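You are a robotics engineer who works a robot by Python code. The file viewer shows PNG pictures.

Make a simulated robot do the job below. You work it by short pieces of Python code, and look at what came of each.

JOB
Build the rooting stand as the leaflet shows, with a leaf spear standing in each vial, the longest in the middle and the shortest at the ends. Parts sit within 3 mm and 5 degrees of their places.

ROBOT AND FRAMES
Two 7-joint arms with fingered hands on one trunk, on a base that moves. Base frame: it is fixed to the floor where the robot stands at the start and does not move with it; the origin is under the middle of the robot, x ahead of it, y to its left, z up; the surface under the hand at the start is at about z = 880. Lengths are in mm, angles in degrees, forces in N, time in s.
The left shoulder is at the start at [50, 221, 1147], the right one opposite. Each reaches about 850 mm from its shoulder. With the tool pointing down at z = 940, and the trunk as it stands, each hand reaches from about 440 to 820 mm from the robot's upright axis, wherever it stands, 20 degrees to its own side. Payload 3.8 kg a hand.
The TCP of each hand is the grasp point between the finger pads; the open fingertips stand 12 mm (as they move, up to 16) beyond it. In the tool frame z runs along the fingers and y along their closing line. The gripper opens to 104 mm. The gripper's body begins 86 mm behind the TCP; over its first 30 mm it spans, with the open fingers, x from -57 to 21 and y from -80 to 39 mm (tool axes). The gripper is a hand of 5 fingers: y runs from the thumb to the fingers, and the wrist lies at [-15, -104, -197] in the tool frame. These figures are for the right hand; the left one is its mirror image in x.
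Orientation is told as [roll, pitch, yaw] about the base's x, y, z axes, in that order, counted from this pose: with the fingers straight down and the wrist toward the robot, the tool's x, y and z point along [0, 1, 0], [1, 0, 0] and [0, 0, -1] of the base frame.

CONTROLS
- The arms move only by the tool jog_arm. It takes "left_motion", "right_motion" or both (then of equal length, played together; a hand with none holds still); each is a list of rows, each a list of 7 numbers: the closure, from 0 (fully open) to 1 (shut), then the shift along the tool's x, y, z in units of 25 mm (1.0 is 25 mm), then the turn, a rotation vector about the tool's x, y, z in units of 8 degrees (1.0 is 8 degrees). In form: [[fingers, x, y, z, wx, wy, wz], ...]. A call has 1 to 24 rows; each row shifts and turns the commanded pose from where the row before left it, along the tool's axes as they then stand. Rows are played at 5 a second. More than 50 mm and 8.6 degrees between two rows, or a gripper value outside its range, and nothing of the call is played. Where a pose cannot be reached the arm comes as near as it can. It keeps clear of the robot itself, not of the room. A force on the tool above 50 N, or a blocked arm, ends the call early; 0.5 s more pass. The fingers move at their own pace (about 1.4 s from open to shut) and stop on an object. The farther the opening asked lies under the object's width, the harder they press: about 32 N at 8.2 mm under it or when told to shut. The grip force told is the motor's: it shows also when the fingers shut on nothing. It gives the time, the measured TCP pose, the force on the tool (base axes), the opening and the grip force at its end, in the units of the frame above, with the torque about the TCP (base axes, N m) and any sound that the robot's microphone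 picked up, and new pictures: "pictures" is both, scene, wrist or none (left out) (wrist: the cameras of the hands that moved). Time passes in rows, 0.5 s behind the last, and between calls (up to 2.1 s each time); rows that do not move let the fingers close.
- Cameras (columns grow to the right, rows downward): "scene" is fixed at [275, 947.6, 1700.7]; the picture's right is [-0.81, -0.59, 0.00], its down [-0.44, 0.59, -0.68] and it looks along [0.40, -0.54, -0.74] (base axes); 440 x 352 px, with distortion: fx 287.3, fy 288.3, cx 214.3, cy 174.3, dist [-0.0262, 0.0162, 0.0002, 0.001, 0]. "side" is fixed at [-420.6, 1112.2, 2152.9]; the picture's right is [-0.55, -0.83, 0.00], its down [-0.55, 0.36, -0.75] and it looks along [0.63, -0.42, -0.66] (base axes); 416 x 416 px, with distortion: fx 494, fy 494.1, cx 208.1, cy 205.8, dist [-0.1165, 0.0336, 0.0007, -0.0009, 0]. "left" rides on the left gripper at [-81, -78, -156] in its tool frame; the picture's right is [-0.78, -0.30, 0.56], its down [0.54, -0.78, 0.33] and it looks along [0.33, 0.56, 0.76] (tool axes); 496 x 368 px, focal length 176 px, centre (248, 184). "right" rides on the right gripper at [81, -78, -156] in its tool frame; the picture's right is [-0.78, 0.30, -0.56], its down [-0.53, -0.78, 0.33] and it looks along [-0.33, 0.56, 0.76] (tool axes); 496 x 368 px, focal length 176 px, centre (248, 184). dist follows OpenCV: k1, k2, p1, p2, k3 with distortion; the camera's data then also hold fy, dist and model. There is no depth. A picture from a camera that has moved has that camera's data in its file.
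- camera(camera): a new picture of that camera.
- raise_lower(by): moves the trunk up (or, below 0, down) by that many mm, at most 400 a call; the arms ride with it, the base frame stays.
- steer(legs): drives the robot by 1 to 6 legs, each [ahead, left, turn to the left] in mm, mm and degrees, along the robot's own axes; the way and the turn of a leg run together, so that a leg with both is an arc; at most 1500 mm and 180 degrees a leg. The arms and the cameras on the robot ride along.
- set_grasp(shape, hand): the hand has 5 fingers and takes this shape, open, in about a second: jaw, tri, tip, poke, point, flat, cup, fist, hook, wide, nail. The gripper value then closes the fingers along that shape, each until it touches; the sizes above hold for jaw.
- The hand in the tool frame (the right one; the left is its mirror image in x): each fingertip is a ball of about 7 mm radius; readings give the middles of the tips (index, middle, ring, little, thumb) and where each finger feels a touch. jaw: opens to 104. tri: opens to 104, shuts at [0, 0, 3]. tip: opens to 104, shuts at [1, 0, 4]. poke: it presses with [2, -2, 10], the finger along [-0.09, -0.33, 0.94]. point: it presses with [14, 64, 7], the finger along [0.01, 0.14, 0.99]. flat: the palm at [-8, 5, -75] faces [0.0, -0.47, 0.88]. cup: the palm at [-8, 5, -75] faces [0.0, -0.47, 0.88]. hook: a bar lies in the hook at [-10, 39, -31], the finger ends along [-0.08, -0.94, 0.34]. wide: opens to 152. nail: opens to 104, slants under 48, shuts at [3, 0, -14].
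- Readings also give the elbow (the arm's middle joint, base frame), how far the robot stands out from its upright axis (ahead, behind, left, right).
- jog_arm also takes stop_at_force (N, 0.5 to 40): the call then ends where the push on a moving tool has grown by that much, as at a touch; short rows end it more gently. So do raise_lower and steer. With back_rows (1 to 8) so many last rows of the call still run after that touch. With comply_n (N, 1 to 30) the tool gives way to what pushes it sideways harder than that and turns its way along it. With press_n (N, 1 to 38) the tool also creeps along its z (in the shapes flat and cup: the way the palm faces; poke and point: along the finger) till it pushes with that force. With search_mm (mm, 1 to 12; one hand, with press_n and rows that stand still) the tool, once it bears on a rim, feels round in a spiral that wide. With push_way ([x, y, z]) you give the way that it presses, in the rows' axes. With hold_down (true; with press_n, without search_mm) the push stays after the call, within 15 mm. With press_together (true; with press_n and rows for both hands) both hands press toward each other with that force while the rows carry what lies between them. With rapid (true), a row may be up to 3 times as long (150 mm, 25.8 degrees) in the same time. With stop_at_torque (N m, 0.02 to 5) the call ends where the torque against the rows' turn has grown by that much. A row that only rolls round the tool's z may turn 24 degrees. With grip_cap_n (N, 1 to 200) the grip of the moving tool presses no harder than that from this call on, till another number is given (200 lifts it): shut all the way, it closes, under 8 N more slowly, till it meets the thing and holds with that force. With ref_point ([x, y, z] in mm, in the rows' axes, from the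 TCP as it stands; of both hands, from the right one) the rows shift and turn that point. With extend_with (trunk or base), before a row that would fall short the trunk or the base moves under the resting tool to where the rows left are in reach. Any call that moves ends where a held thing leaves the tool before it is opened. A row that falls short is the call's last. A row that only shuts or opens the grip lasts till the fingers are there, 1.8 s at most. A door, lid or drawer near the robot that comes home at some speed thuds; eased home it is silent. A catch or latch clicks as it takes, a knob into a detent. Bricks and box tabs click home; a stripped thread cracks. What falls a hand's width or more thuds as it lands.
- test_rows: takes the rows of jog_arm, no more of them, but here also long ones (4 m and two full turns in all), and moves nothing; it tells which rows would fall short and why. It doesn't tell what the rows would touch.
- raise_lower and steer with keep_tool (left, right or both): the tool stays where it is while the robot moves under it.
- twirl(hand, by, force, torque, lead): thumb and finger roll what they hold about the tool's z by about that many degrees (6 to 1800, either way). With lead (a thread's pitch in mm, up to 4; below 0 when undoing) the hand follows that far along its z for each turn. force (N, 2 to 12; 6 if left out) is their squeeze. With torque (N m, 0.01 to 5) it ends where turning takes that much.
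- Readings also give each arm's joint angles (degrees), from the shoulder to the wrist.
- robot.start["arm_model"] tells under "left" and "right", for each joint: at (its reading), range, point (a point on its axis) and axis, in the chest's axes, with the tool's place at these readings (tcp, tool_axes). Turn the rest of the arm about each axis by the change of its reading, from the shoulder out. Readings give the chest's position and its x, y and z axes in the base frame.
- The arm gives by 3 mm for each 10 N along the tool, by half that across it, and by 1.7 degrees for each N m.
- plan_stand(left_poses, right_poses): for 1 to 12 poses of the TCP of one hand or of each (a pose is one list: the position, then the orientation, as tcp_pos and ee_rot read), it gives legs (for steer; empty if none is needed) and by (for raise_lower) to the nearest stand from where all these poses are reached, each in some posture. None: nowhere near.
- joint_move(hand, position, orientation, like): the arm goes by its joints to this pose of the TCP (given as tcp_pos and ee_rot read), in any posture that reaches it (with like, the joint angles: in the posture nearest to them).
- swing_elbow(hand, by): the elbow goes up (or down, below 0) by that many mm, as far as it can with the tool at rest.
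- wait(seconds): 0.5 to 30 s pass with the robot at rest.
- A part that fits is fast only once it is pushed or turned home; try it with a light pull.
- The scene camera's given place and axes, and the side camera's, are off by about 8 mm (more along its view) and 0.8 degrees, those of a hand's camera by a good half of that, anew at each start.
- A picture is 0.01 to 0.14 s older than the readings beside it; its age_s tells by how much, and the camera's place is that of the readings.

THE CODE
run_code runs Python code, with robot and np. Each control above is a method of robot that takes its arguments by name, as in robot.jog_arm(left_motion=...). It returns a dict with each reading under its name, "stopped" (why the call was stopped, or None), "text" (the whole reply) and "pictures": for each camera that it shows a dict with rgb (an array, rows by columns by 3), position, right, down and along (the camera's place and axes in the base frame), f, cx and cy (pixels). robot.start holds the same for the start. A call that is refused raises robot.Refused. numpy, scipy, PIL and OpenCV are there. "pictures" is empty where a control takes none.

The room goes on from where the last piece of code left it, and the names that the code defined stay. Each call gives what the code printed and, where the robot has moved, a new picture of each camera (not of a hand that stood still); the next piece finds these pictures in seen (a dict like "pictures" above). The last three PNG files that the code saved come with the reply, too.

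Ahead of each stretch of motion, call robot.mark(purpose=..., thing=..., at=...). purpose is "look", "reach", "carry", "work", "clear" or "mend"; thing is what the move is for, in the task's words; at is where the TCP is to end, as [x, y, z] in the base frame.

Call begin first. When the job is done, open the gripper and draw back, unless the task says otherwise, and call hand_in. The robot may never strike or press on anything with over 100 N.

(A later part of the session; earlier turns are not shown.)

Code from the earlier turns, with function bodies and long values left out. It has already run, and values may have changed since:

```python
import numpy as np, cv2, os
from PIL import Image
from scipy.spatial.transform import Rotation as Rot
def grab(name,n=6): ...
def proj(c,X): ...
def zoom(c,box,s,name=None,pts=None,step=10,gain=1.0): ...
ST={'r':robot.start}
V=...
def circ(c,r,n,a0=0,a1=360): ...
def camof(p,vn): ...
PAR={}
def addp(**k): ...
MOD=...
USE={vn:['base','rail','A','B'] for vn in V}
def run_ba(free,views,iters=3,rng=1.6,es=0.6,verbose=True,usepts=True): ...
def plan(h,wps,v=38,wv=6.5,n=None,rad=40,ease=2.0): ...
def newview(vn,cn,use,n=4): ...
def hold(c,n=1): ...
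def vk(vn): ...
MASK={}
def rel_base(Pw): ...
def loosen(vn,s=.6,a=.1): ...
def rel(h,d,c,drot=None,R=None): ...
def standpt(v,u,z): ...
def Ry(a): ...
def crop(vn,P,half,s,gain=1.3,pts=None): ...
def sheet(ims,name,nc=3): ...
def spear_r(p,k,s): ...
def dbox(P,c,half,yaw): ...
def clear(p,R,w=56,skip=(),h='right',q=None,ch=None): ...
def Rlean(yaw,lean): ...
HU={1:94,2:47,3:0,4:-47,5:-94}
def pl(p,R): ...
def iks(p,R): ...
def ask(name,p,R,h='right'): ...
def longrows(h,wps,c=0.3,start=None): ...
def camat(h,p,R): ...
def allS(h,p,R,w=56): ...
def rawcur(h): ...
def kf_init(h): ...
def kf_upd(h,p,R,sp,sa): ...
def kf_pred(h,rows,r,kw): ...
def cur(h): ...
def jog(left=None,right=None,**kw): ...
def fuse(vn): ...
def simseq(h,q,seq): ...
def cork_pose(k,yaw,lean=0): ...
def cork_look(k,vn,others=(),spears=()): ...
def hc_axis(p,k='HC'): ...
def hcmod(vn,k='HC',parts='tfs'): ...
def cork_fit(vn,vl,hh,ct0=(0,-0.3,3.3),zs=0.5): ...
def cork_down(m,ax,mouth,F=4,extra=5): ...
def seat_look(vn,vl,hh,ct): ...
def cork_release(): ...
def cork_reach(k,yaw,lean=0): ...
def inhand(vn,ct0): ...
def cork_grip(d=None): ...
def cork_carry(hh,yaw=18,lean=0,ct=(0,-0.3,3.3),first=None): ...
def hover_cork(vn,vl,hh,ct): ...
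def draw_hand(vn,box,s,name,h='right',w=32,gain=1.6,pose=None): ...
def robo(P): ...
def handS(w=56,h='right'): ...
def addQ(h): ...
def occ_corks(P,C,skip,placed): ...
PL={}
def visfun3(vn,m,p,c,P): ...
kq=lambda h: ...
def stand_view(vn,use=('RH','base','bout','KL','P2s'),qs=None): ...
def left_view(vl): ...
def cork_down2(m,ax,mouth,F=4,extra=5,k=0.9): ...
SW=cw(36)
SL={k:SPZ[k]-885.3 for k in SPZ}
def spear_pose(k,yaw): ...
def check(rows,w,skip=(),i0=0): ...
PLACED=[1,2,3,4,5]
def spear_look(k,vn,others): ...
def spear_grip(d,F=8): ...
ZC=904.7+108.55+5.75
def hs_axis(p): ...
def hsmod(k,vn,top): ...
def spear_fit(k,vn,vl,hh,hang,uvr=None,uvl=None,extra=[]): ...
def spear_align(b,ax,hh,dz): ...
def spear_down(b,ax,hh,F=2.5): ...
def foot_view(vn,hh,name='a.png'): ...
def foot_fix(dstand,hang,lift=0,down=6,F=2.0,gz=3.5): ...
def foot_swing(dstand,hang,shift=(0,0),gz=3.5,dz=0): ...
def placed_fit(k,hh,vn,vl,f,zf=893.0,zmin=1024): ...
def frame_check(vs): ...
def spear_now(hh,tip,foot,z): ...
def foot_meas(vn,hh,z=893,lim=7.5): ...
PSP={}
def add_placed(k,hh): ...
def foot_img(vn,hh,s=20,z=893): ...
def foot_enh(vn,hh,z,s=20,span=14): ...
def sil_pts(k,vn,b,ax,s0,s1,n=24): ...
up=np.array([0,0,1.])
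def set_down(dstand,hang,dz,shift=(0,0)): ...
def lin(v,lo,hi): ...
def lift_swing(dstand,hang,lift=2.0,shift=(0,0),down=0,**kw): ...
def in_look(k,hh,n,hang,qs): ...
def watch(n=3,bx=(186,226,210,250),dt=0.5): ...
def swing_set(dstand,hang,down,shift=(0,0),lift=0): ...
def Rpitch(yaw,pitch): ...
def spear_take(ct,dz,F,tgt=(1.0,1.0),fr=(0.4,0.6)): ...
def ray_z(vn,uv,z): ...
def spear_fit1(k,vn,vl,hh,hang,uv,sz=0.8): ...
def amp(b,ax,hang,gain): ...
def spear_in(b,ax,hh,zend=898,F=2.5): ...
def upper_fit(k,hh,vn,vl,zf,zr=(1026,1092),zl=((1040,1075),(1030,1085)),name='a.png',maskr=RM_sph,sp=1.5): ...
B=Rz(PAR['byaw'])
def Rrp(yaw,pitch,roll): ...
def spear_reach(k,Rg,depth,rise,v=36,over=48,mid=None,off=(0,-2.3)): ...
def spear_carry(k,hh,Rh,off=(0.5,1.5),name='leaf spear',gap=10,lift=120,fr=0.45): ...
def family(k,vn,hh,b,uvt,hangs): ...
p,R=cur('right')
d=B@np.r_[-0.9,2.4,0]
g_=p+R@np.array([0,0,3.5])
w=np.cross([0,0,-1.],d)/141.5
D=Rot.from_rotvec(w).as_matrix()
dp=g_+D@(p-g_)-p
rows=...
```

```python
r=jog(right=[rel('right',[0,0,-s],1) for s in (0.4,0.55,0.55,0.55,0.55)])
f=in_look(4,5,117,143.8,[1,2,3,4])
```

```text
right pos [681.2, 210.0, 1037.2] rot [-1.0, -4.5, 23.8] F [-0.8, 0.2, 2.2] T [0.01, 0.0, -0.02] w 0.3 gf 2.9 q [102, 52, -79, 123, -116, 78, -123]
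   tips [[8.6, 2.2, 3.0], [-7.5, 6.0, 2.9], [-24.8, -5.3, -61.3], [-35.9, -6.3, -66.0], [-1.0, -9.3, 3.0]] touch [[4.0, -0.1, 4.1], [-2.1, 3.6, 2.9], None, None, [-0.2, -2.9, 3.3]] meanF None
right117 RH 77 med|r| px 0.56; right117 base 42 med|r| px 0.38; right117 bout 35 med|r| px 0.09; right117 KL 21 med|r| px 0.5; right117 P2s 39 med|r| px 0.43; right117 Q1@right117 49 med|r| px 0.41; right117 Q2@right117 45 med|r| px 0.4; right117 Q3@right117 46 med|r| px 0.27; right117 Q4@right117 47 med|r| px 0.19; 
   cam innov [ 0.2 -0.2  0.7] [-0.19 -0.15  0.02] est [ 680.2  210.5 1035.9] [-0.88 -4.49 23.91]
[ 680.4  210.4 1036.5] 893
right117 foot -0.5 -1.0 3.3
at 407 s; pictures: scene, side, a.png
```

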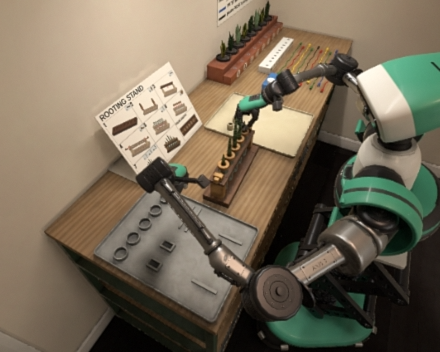

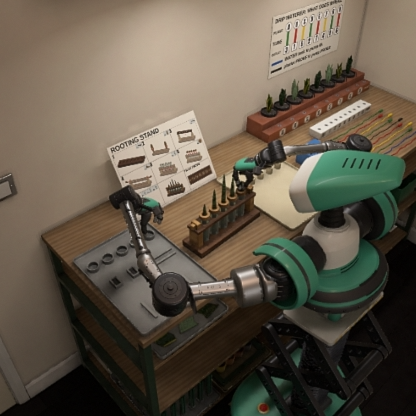

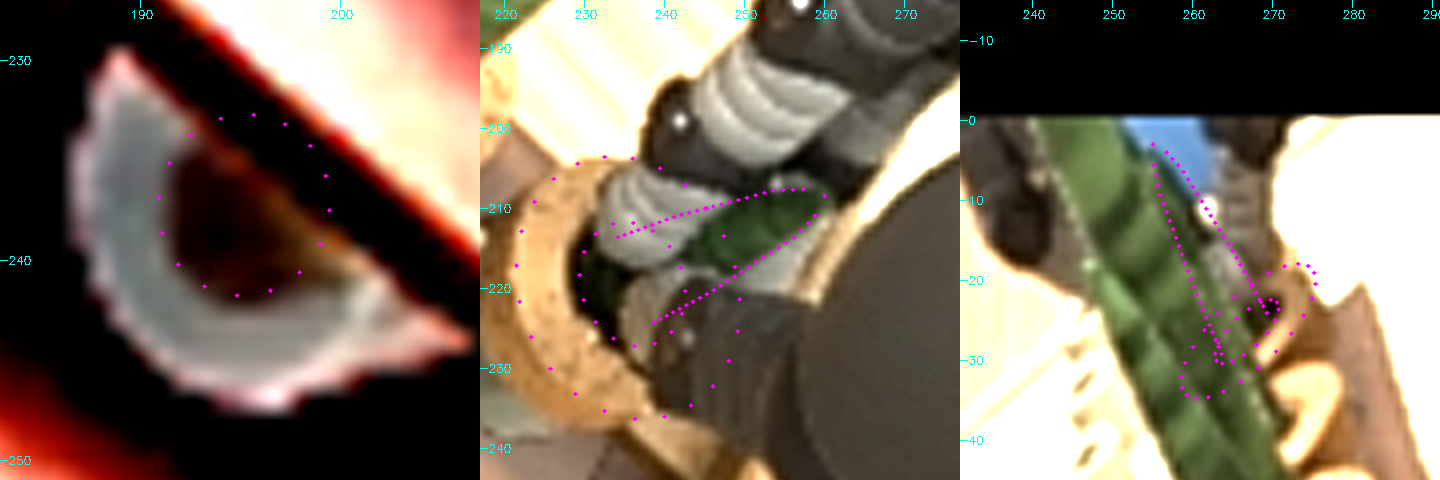

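```python
robot.mark(purpose='clear',thing='short leaf spear',at=[640.,100.,1130.])
r=jog(right=hold(SW,1))
f=in_look(4,5,118,143.8,[1,2,3,4,5])
c=grab('right',16); c['r']={k:v for k,v in ST['r'].items() if k!='pictures'}; V['right118']=('right',c,1)
for h in range(1,6): foot_meas('right118',h,893)
sheet([foot_enh('right118',h,893,s=16,span=12) for h in (1,2,3,4,5)],'b.png',3)
```

```text
right pos [680.2, 209.5, 1036.2] rot [-1.0, -4.5, 23.8] F [0.2, -0.1, -0.4] T [0.0, -0.01, 0.03] w 34.2 gf 0.0 q [102, 52, -79, 123, -116, 78, -123]
   tips [[8.8, 25.4, 4.4], [-8.6, 25.3, 4.1], [-25.8, -7.2, -55.3], [-37.1, -7.5, -62.1], [0.1, -26.5, 3.1]] touch None meanF [0.11, -0.02, 0.52]
right118 RH 76 med|r| px 0.58; right118 base 44 med|r| px 0.37; right118 bout 36 med|r| px 0.08; right118 KL 20 med|r| px 0.61; right118 P2s 46 med|r| px 0.46; right118 Q1@right118 49 med|r| px 0.49; right118 Q2@right118 46 med|r| px 0.41; right118 Q3@right118 47 med|r| px 0.25; right118 Q4@right118 44 med|r| px 0.32; right118 Q5@right118 40 med|r| px 0.28; 
   cam innov [ 0.1 -0.2  0.4] [-0.25 -0.15 -0.01] est [ 680.2  210.5 1036. ] [-0.92 -4.49 23.91]
[ 680.3  210.3 1036.3] 893
right118 foot -0.25 -1.5 3.4
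right118 foot 2.0 -0.75 2.9
right118 foot 0.0 -0.25 3.3
right118 foot 0.25 -1.0 3.6
right118 foot 1.5 -1.0 3.3
right118 foot -0.5 -1.25 3.4
at 408 s; pictures: scene, right, side, a.png, b.png
```

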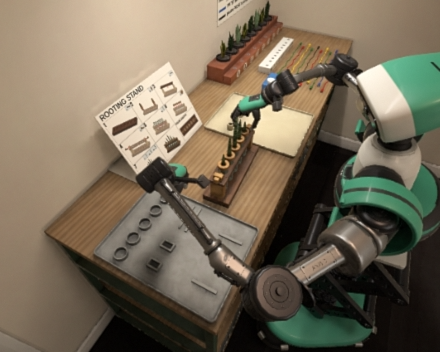

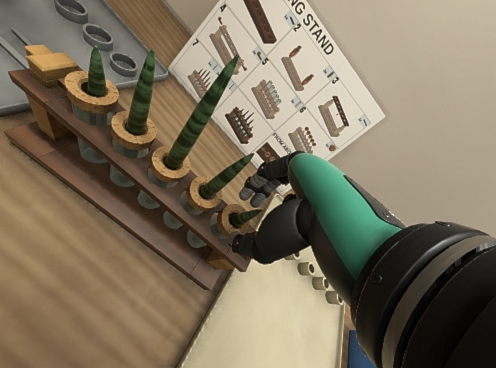

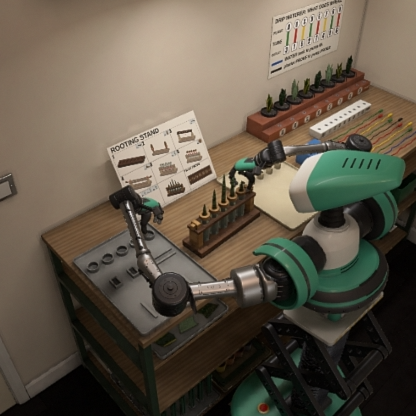

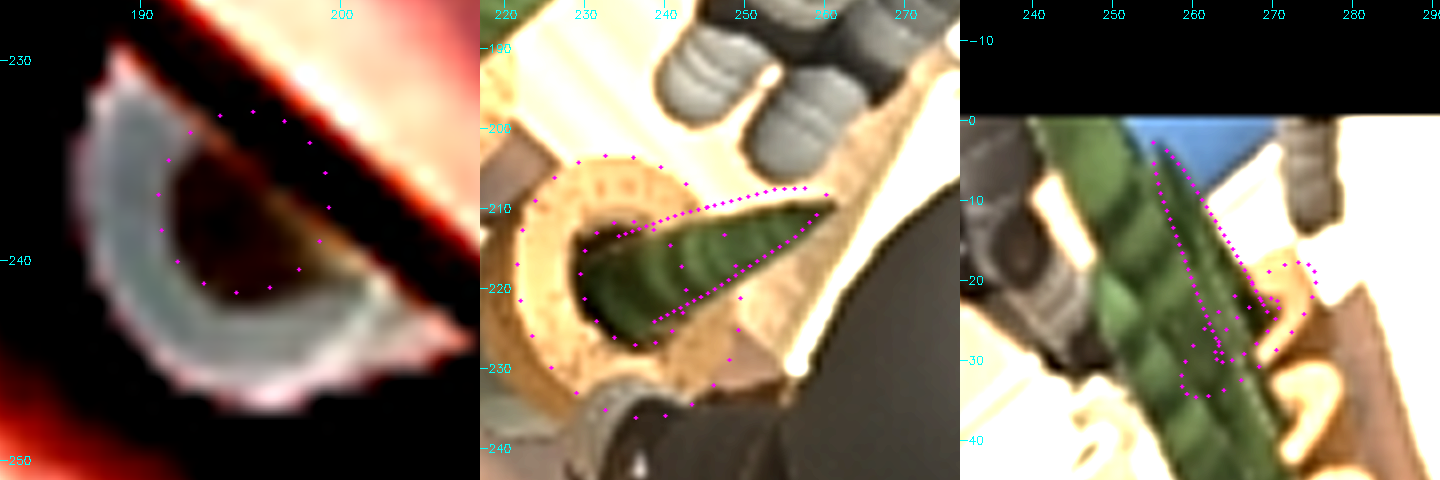

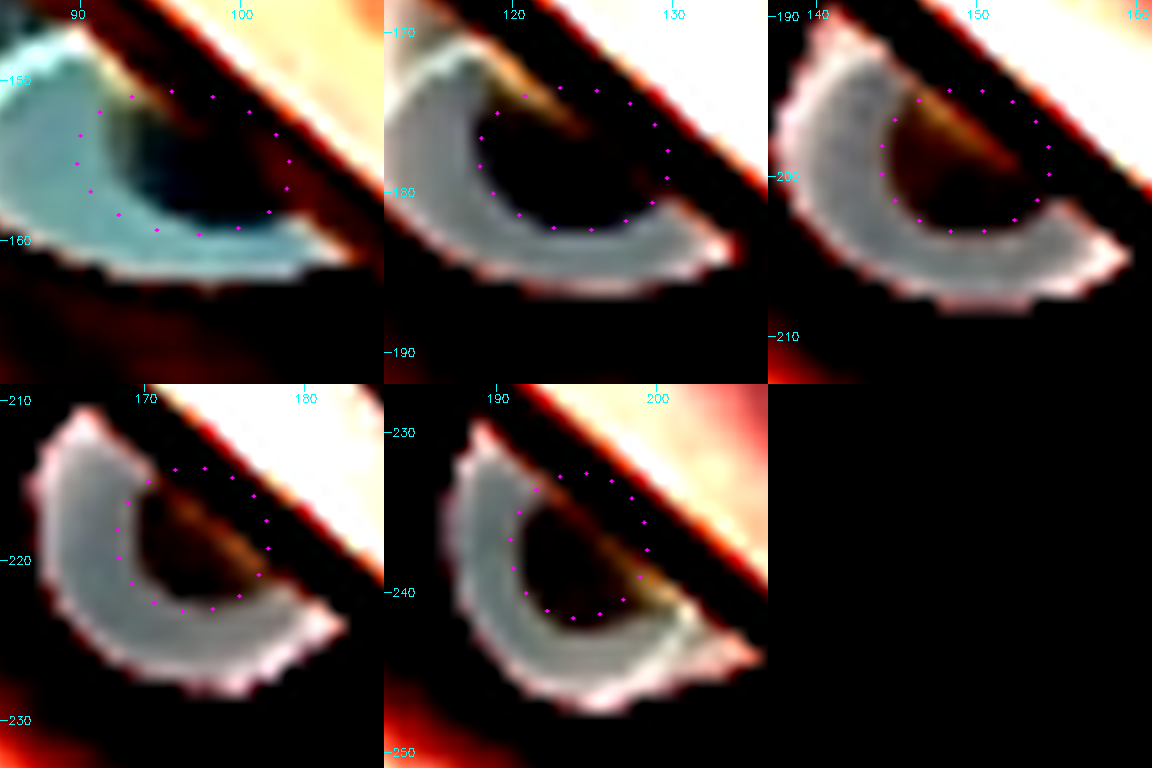

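```python
add_placed(4,5)
p,R=cur('right'); Re=Rrp(12,-3,0); pe=np.array([625,95,1135.])
rows=plan('right',[(np.r_[p[:2],p[2]+75],None,SW),(p+(pe-p)*0.5+[0,0,40],None,SW),(pe,Re,0.0)],v=30,rad=[22,40],ease=2.5)
print([np.round(q).astype(int).tolist()+[round(rw[0],2)] for (q,Q_),rw in zip(plan.poses,rows)])
print([clear(q,Q_,104*(1-rw[0]))[::2] for (q,Q_),rw in zip(plan.poses,rows)]); check(rows,36)
Image.fromarray(zoom(camof(PAR,'right106'),(10,55,210,185),5,None,gain=1.25)).save('a.png')
```

```text
[[680, 211, 1039, 0.65], [680, 211, 1057, 0.65], [680, 211, 1083, 0.65], [678, 205, 1108, 0.65], [667, 183, 1118, 0.65], [656, 160, 1123, 0.65], [645, 136, 1128, 0.47], [634, 113, 1132, 0.2], [626, 98, 1135, 0.03], [625, 95, 1135, 0.0]]
[(11.4, 'V5'), (11.4, 'V5'), (19.1, 'V5'), (29.7, 'V4'), (45.7, 'V5'), (58.3, 'V5'), (74.5, 'V5'), (92.5, 'V5'), (105.9, 'V5'), (108.5, 'V5')]
10 rows (11.4, 'index', 'V5')
q end [ 113.   70.  -68.  131.  -96.   92. -124.] min [ 102.   50.  -79.  119. -115.   78. -131.] max [ 113.   70.  -68.  131.  -96.   92. -123.]
every row is in reach
at 408 s; pictures: scene, side, a.png
```

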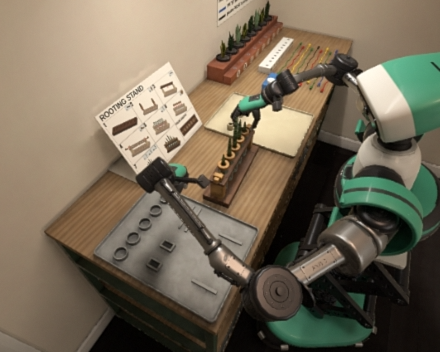

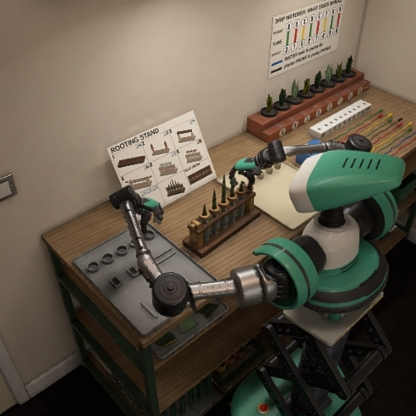

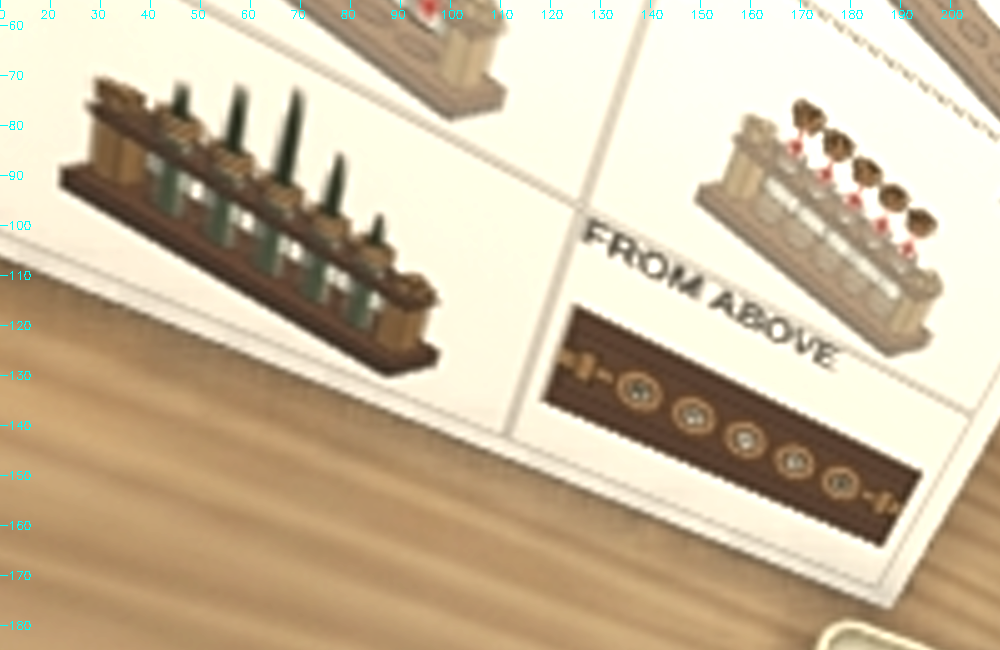

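```python
robot.mark(purpose='clear',thing='short leaf spear',at=[625.,95.,1135.])
r=jog(right=rows+hold(0,1))
```

```text
right pos [625.4, 94.2, 1134.4] rot [-0.1, -2.9, 12.1] F [0.2, -0.7, -0.5] T [0.03, -0.01, -0.02] w 101.6 gf 0.0 q [111, 70, -67, 131, -97, 92, -124]
   tips [[8.8, 58.1, 3.1], [-8.1, 58.7, 4.3], [-25.8, -7.2, -55.3], [-37.1, -7.5, -62.1], [-0.1, -59.3, 2.6]] touch None meanF None
   kf innov [ 0.4 -0.8 -0.6] [-0.12  0.08  0.09] est [ 625.1   94.9 1134.9] [-0.   -2.99 12.01]
at 411 s; pictures: scene, right, side
```

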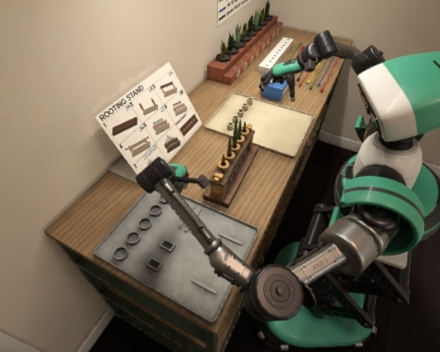

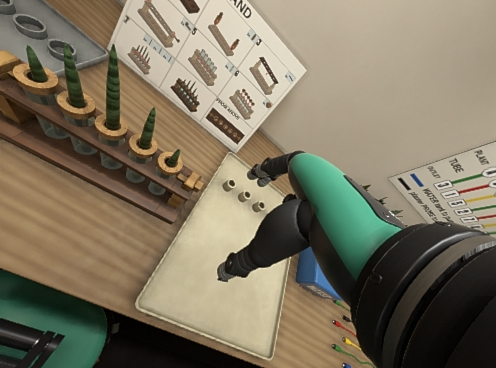

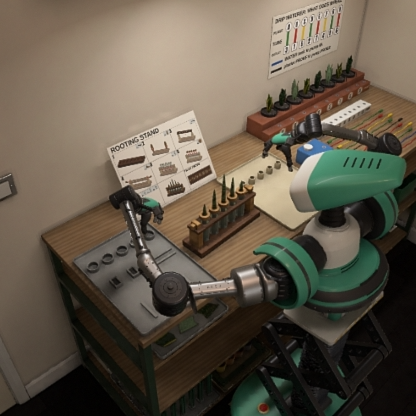

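```python
newview('right119','right',['RH','base','bout'],12); MASK['right119']=[[(245,160),(290,148),(310,148),(400,200),(496,200),(496,368),(215,368),(215,250)]]; PL['right119']=list(PLACED); loosen('right119',1.5,.25)
USE['right119']+=[hcmod('right119',f'Q{h}','tf') for h in PLACED]
run_ba(vk('right119'),['right119'],iters=4,rng=2.5,usepts=False); left_view('left119')
for h in range(1,6): foot_meas('right119',h,893)
pts=np.vstack([sil_pts(k,'right119',standpt(0,HU[h],893),up,128,SL[k]-3,8) for h,k in PSP.items()]+[circ(standpt(0,HU[h],893),7.3,10)[0] for h in PSP])
c=camof(PAR,'right119')
Image.fromarray(zoom(c,(0,35,220,230),5,None,gain=1.7,pts=proj(c,pts))).save('a.png')
c=camof(PAR,'left119')
Image.fromarray(zoom(c,(215,0,345,160),6,None,gain=1.5)).save('b.png')
```

```text
right119 RH 95 med|r| px 0.43; right119 base 54 med|r| px 0.34; right119 bout 32 med|r| px 0.13; right119 Q1@right119 47 med|r| px 0.2; right119 Q2@right119 46 med|r| px 0.34; right119 Q3@right119 44 med|r| px 0.2; right119 Q4@right119 48 med|r| px 0.24; right119 Q5@right119 48 med|r| px 0.3; 
right119 foot 2.5 -1.25 3.6
right119 foot 0.25 -0.25 3.6
right119 foot 0.25 -1.0 3.6
right119 foot 1.75 -1.25 3.3
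right119 foot -0.25 -1.5 3.3
at 411 s; pictures: a.png, b.png
```

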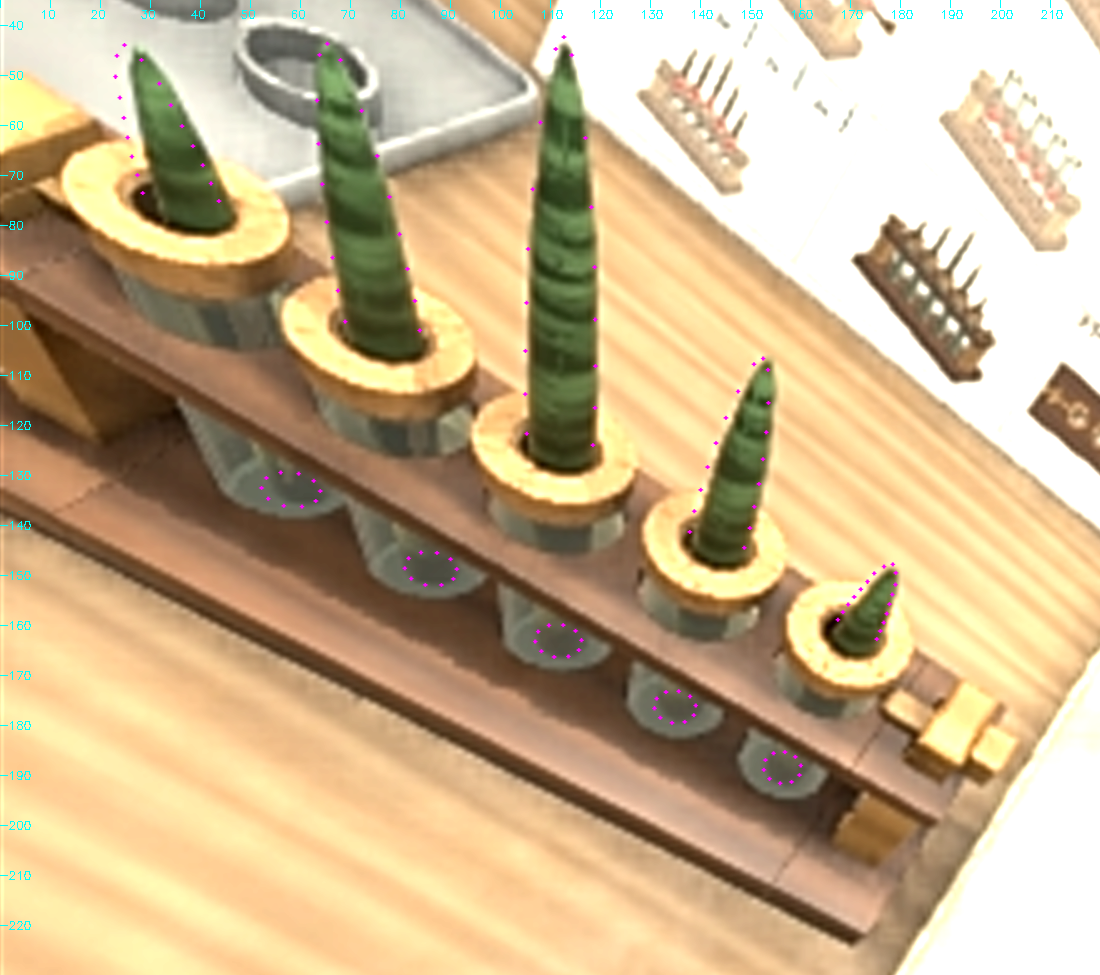

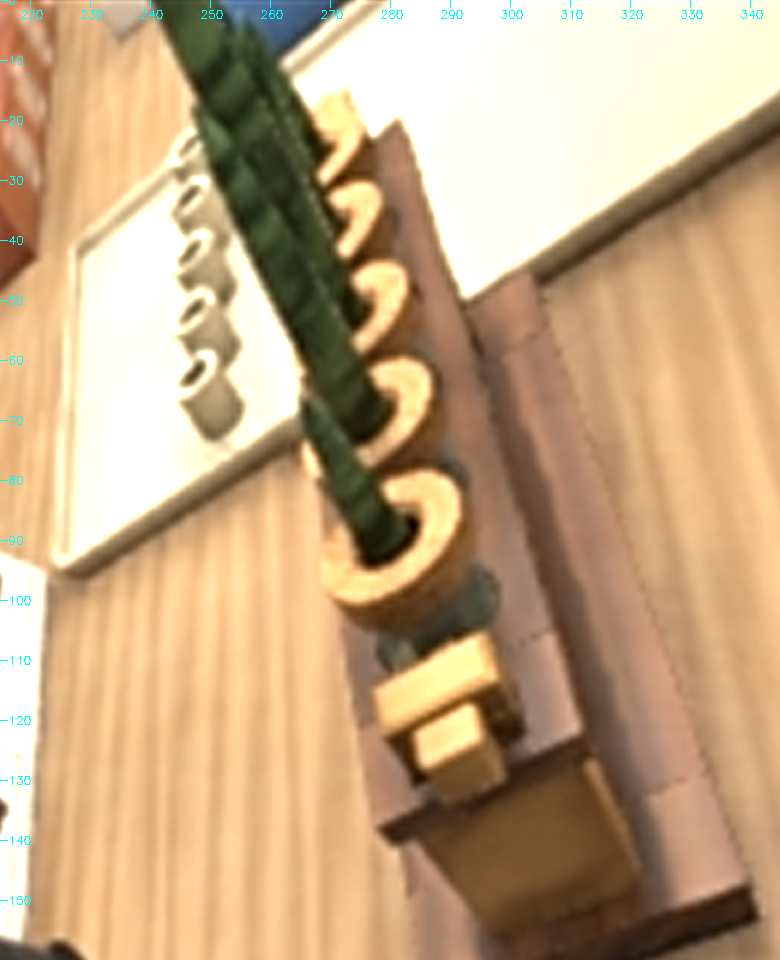

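```python
frame_check(['right119','left119'])
def multi_fit(k,hh,views,plumb=False,foot=None):
    b0=standpt(0,HU[hh],893); sp=0.02 if plumb else 1.0
    addp(HSbx=(b0[0],3),HSby=(b0[1],3),HSbz=(892.7,0.6),HSa=(0.,sp),HSb=(0.,sp))
    sv={v:(list(USE[v]),MASK[v]) for v in views}
    for v in views:
        cp=camof(PAR,v)['position']; S=np.linspace(134,SL[k]-5,24)
        def fm(p,cp=cp,S=S):
            b,ax=hs_axis(p); e=np.cross(ax,cp-b); e/=np.linalg.norm(e); rr=spear_r(p,k,SL[k]-S)[:,None]; Qq=b+ax*S[:,None]
            return np.vstack([Qq+e*rr,Qq-e*rr]),np.tile(ax,(2*len(S),1))
        MOD['PS@'+v]=fm; USE[v]=['PS@'+v]
    if foot is not None: X=standpt(foot[0],HU[hh]+foot[1],893); PAR['HSbx'],PAR['HSby']=X[0],X[1]
    sd=run_ba(['HSbx','HSby','HSa','HSb'],views,iters=5,rng=2.0,usepts=False,verbose=False); b,ax=hs_axis(PAR); o=np.array([0,HU[hh],0])
    print(hh,'foot',np.round(rel_base(b)-o,2)[:2],'mid',np.round(rel_base(b+ax*SL[k]/2)-o,2)[:2],'top part',np.round(rel_base(b+ax*(SL[k]-20))-o,2)[:2],{a:round(float(v),2) for a,v in sd.items()})
    ims=[crop(v,b+ax*(SL[k]+126)/2,26,7,gain=1.7,pts=MOD['PS@'+v](PAR)[0]) for v in views]
    for v in views: USE[v],MASK[v]=sv[v]
    return ims
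vs=['right119','right118','right109','right107','left119']
ims=multi_fit(3,1,vs,plumb=True,foot=(1.7,-1)); multi_fit(3,1,vs,foot=(1.7,-1)); sheet(ims,'a.png',3)
for h in (2,3,4): multi_fit(PSP[h],h,['right119','right118','right112'],plumb=True)
print({h:np.round(rel_base(np.array([PAR[f'Q{h}x'],PAR[f'Q{h}y'],ZC]))-[0,HU[h],0],2)[:2].tolist() for h in range(1,6)})
```

```text
right119 RH 92 med|r| px 0.13; right119 base 54 med|r| px 0.18; right119 bout 33 med|r| px 0.08; left119 RH 68 med|r| px 0.19; left119 base 7 med|r| px 0.81; left119 bout 46 med|r| px 0.24; 
rail [ 0.71  0.71 81.7 ]
1 foot [ 1.74 -1.15] mid [ 1.74 -1.15] top part [ 1.74 -1.15] {'HSbx': 0.1, 'HSby': 0.15, 'HSa': 0.02, 'HSb': 0.02}
1 foot [ 3.13 -0.13] mid [ 2.33 -0.72] top part [ 1.73 -1.16] {'HSbx': 0.96, 'HSby': 1.4, 'HSa': 0.37, 'HSb': 0.53}
2 foot [0.64 0.46] mid [0.64 0.46] top part [0.64 0.46] {'HSbx': 0.43, 'HSby': 0.53, 'HSa': 0.02, 'HSb': 0.02}
3 foot [-0.3  -0.71] mid [-0.3  -0.71] top part [-0.3 -0.7] {'HSbx': 0.27, 'HSby': 0.2, 'HSa': 0.02, 'HSb': 0.02}
4 foot [ 1.25 -0.98] mid [ 1.25 -0.98] top part [ 1.25 -0.98] {'HSbx': 0.25, 'HSby': 0.1, 'HSa': 0.02, 'HSb': 0.02}
{1: [-0.25, 0.19], 2: [-0.19, 0.24], 3: [-0.89, -0.15], 4: [0.25, 0.16], 5: [-0.66, -0.03]}
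at 411 s; pictures: a.png
```

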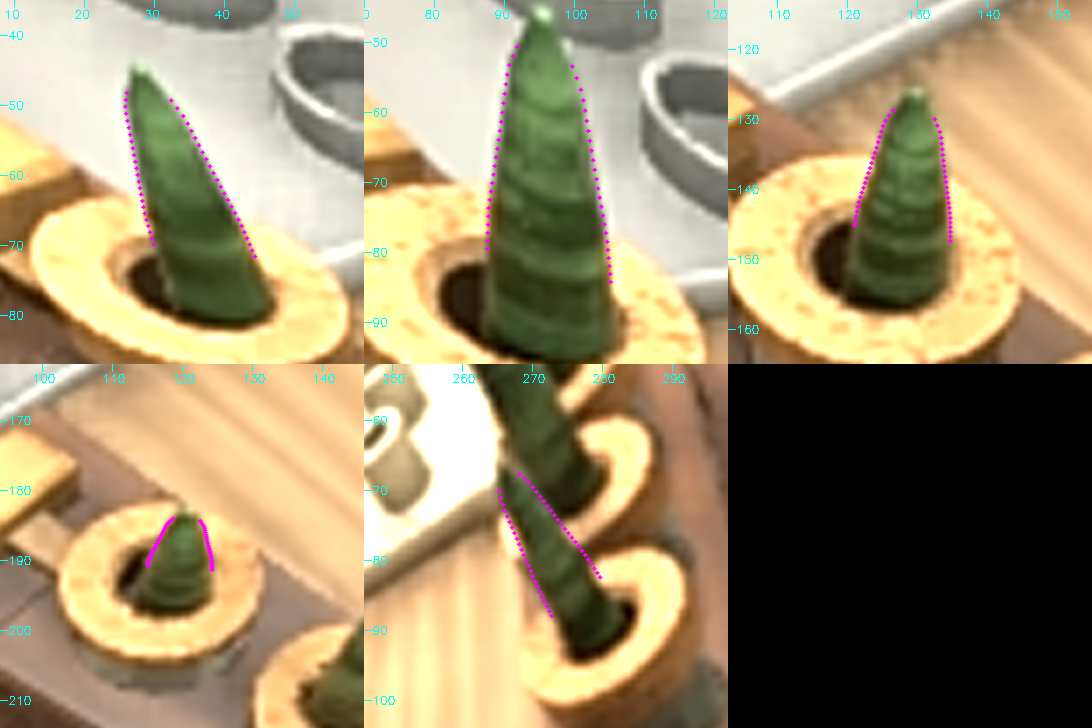

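Request:
hand_in()

```text
Handed in.
```

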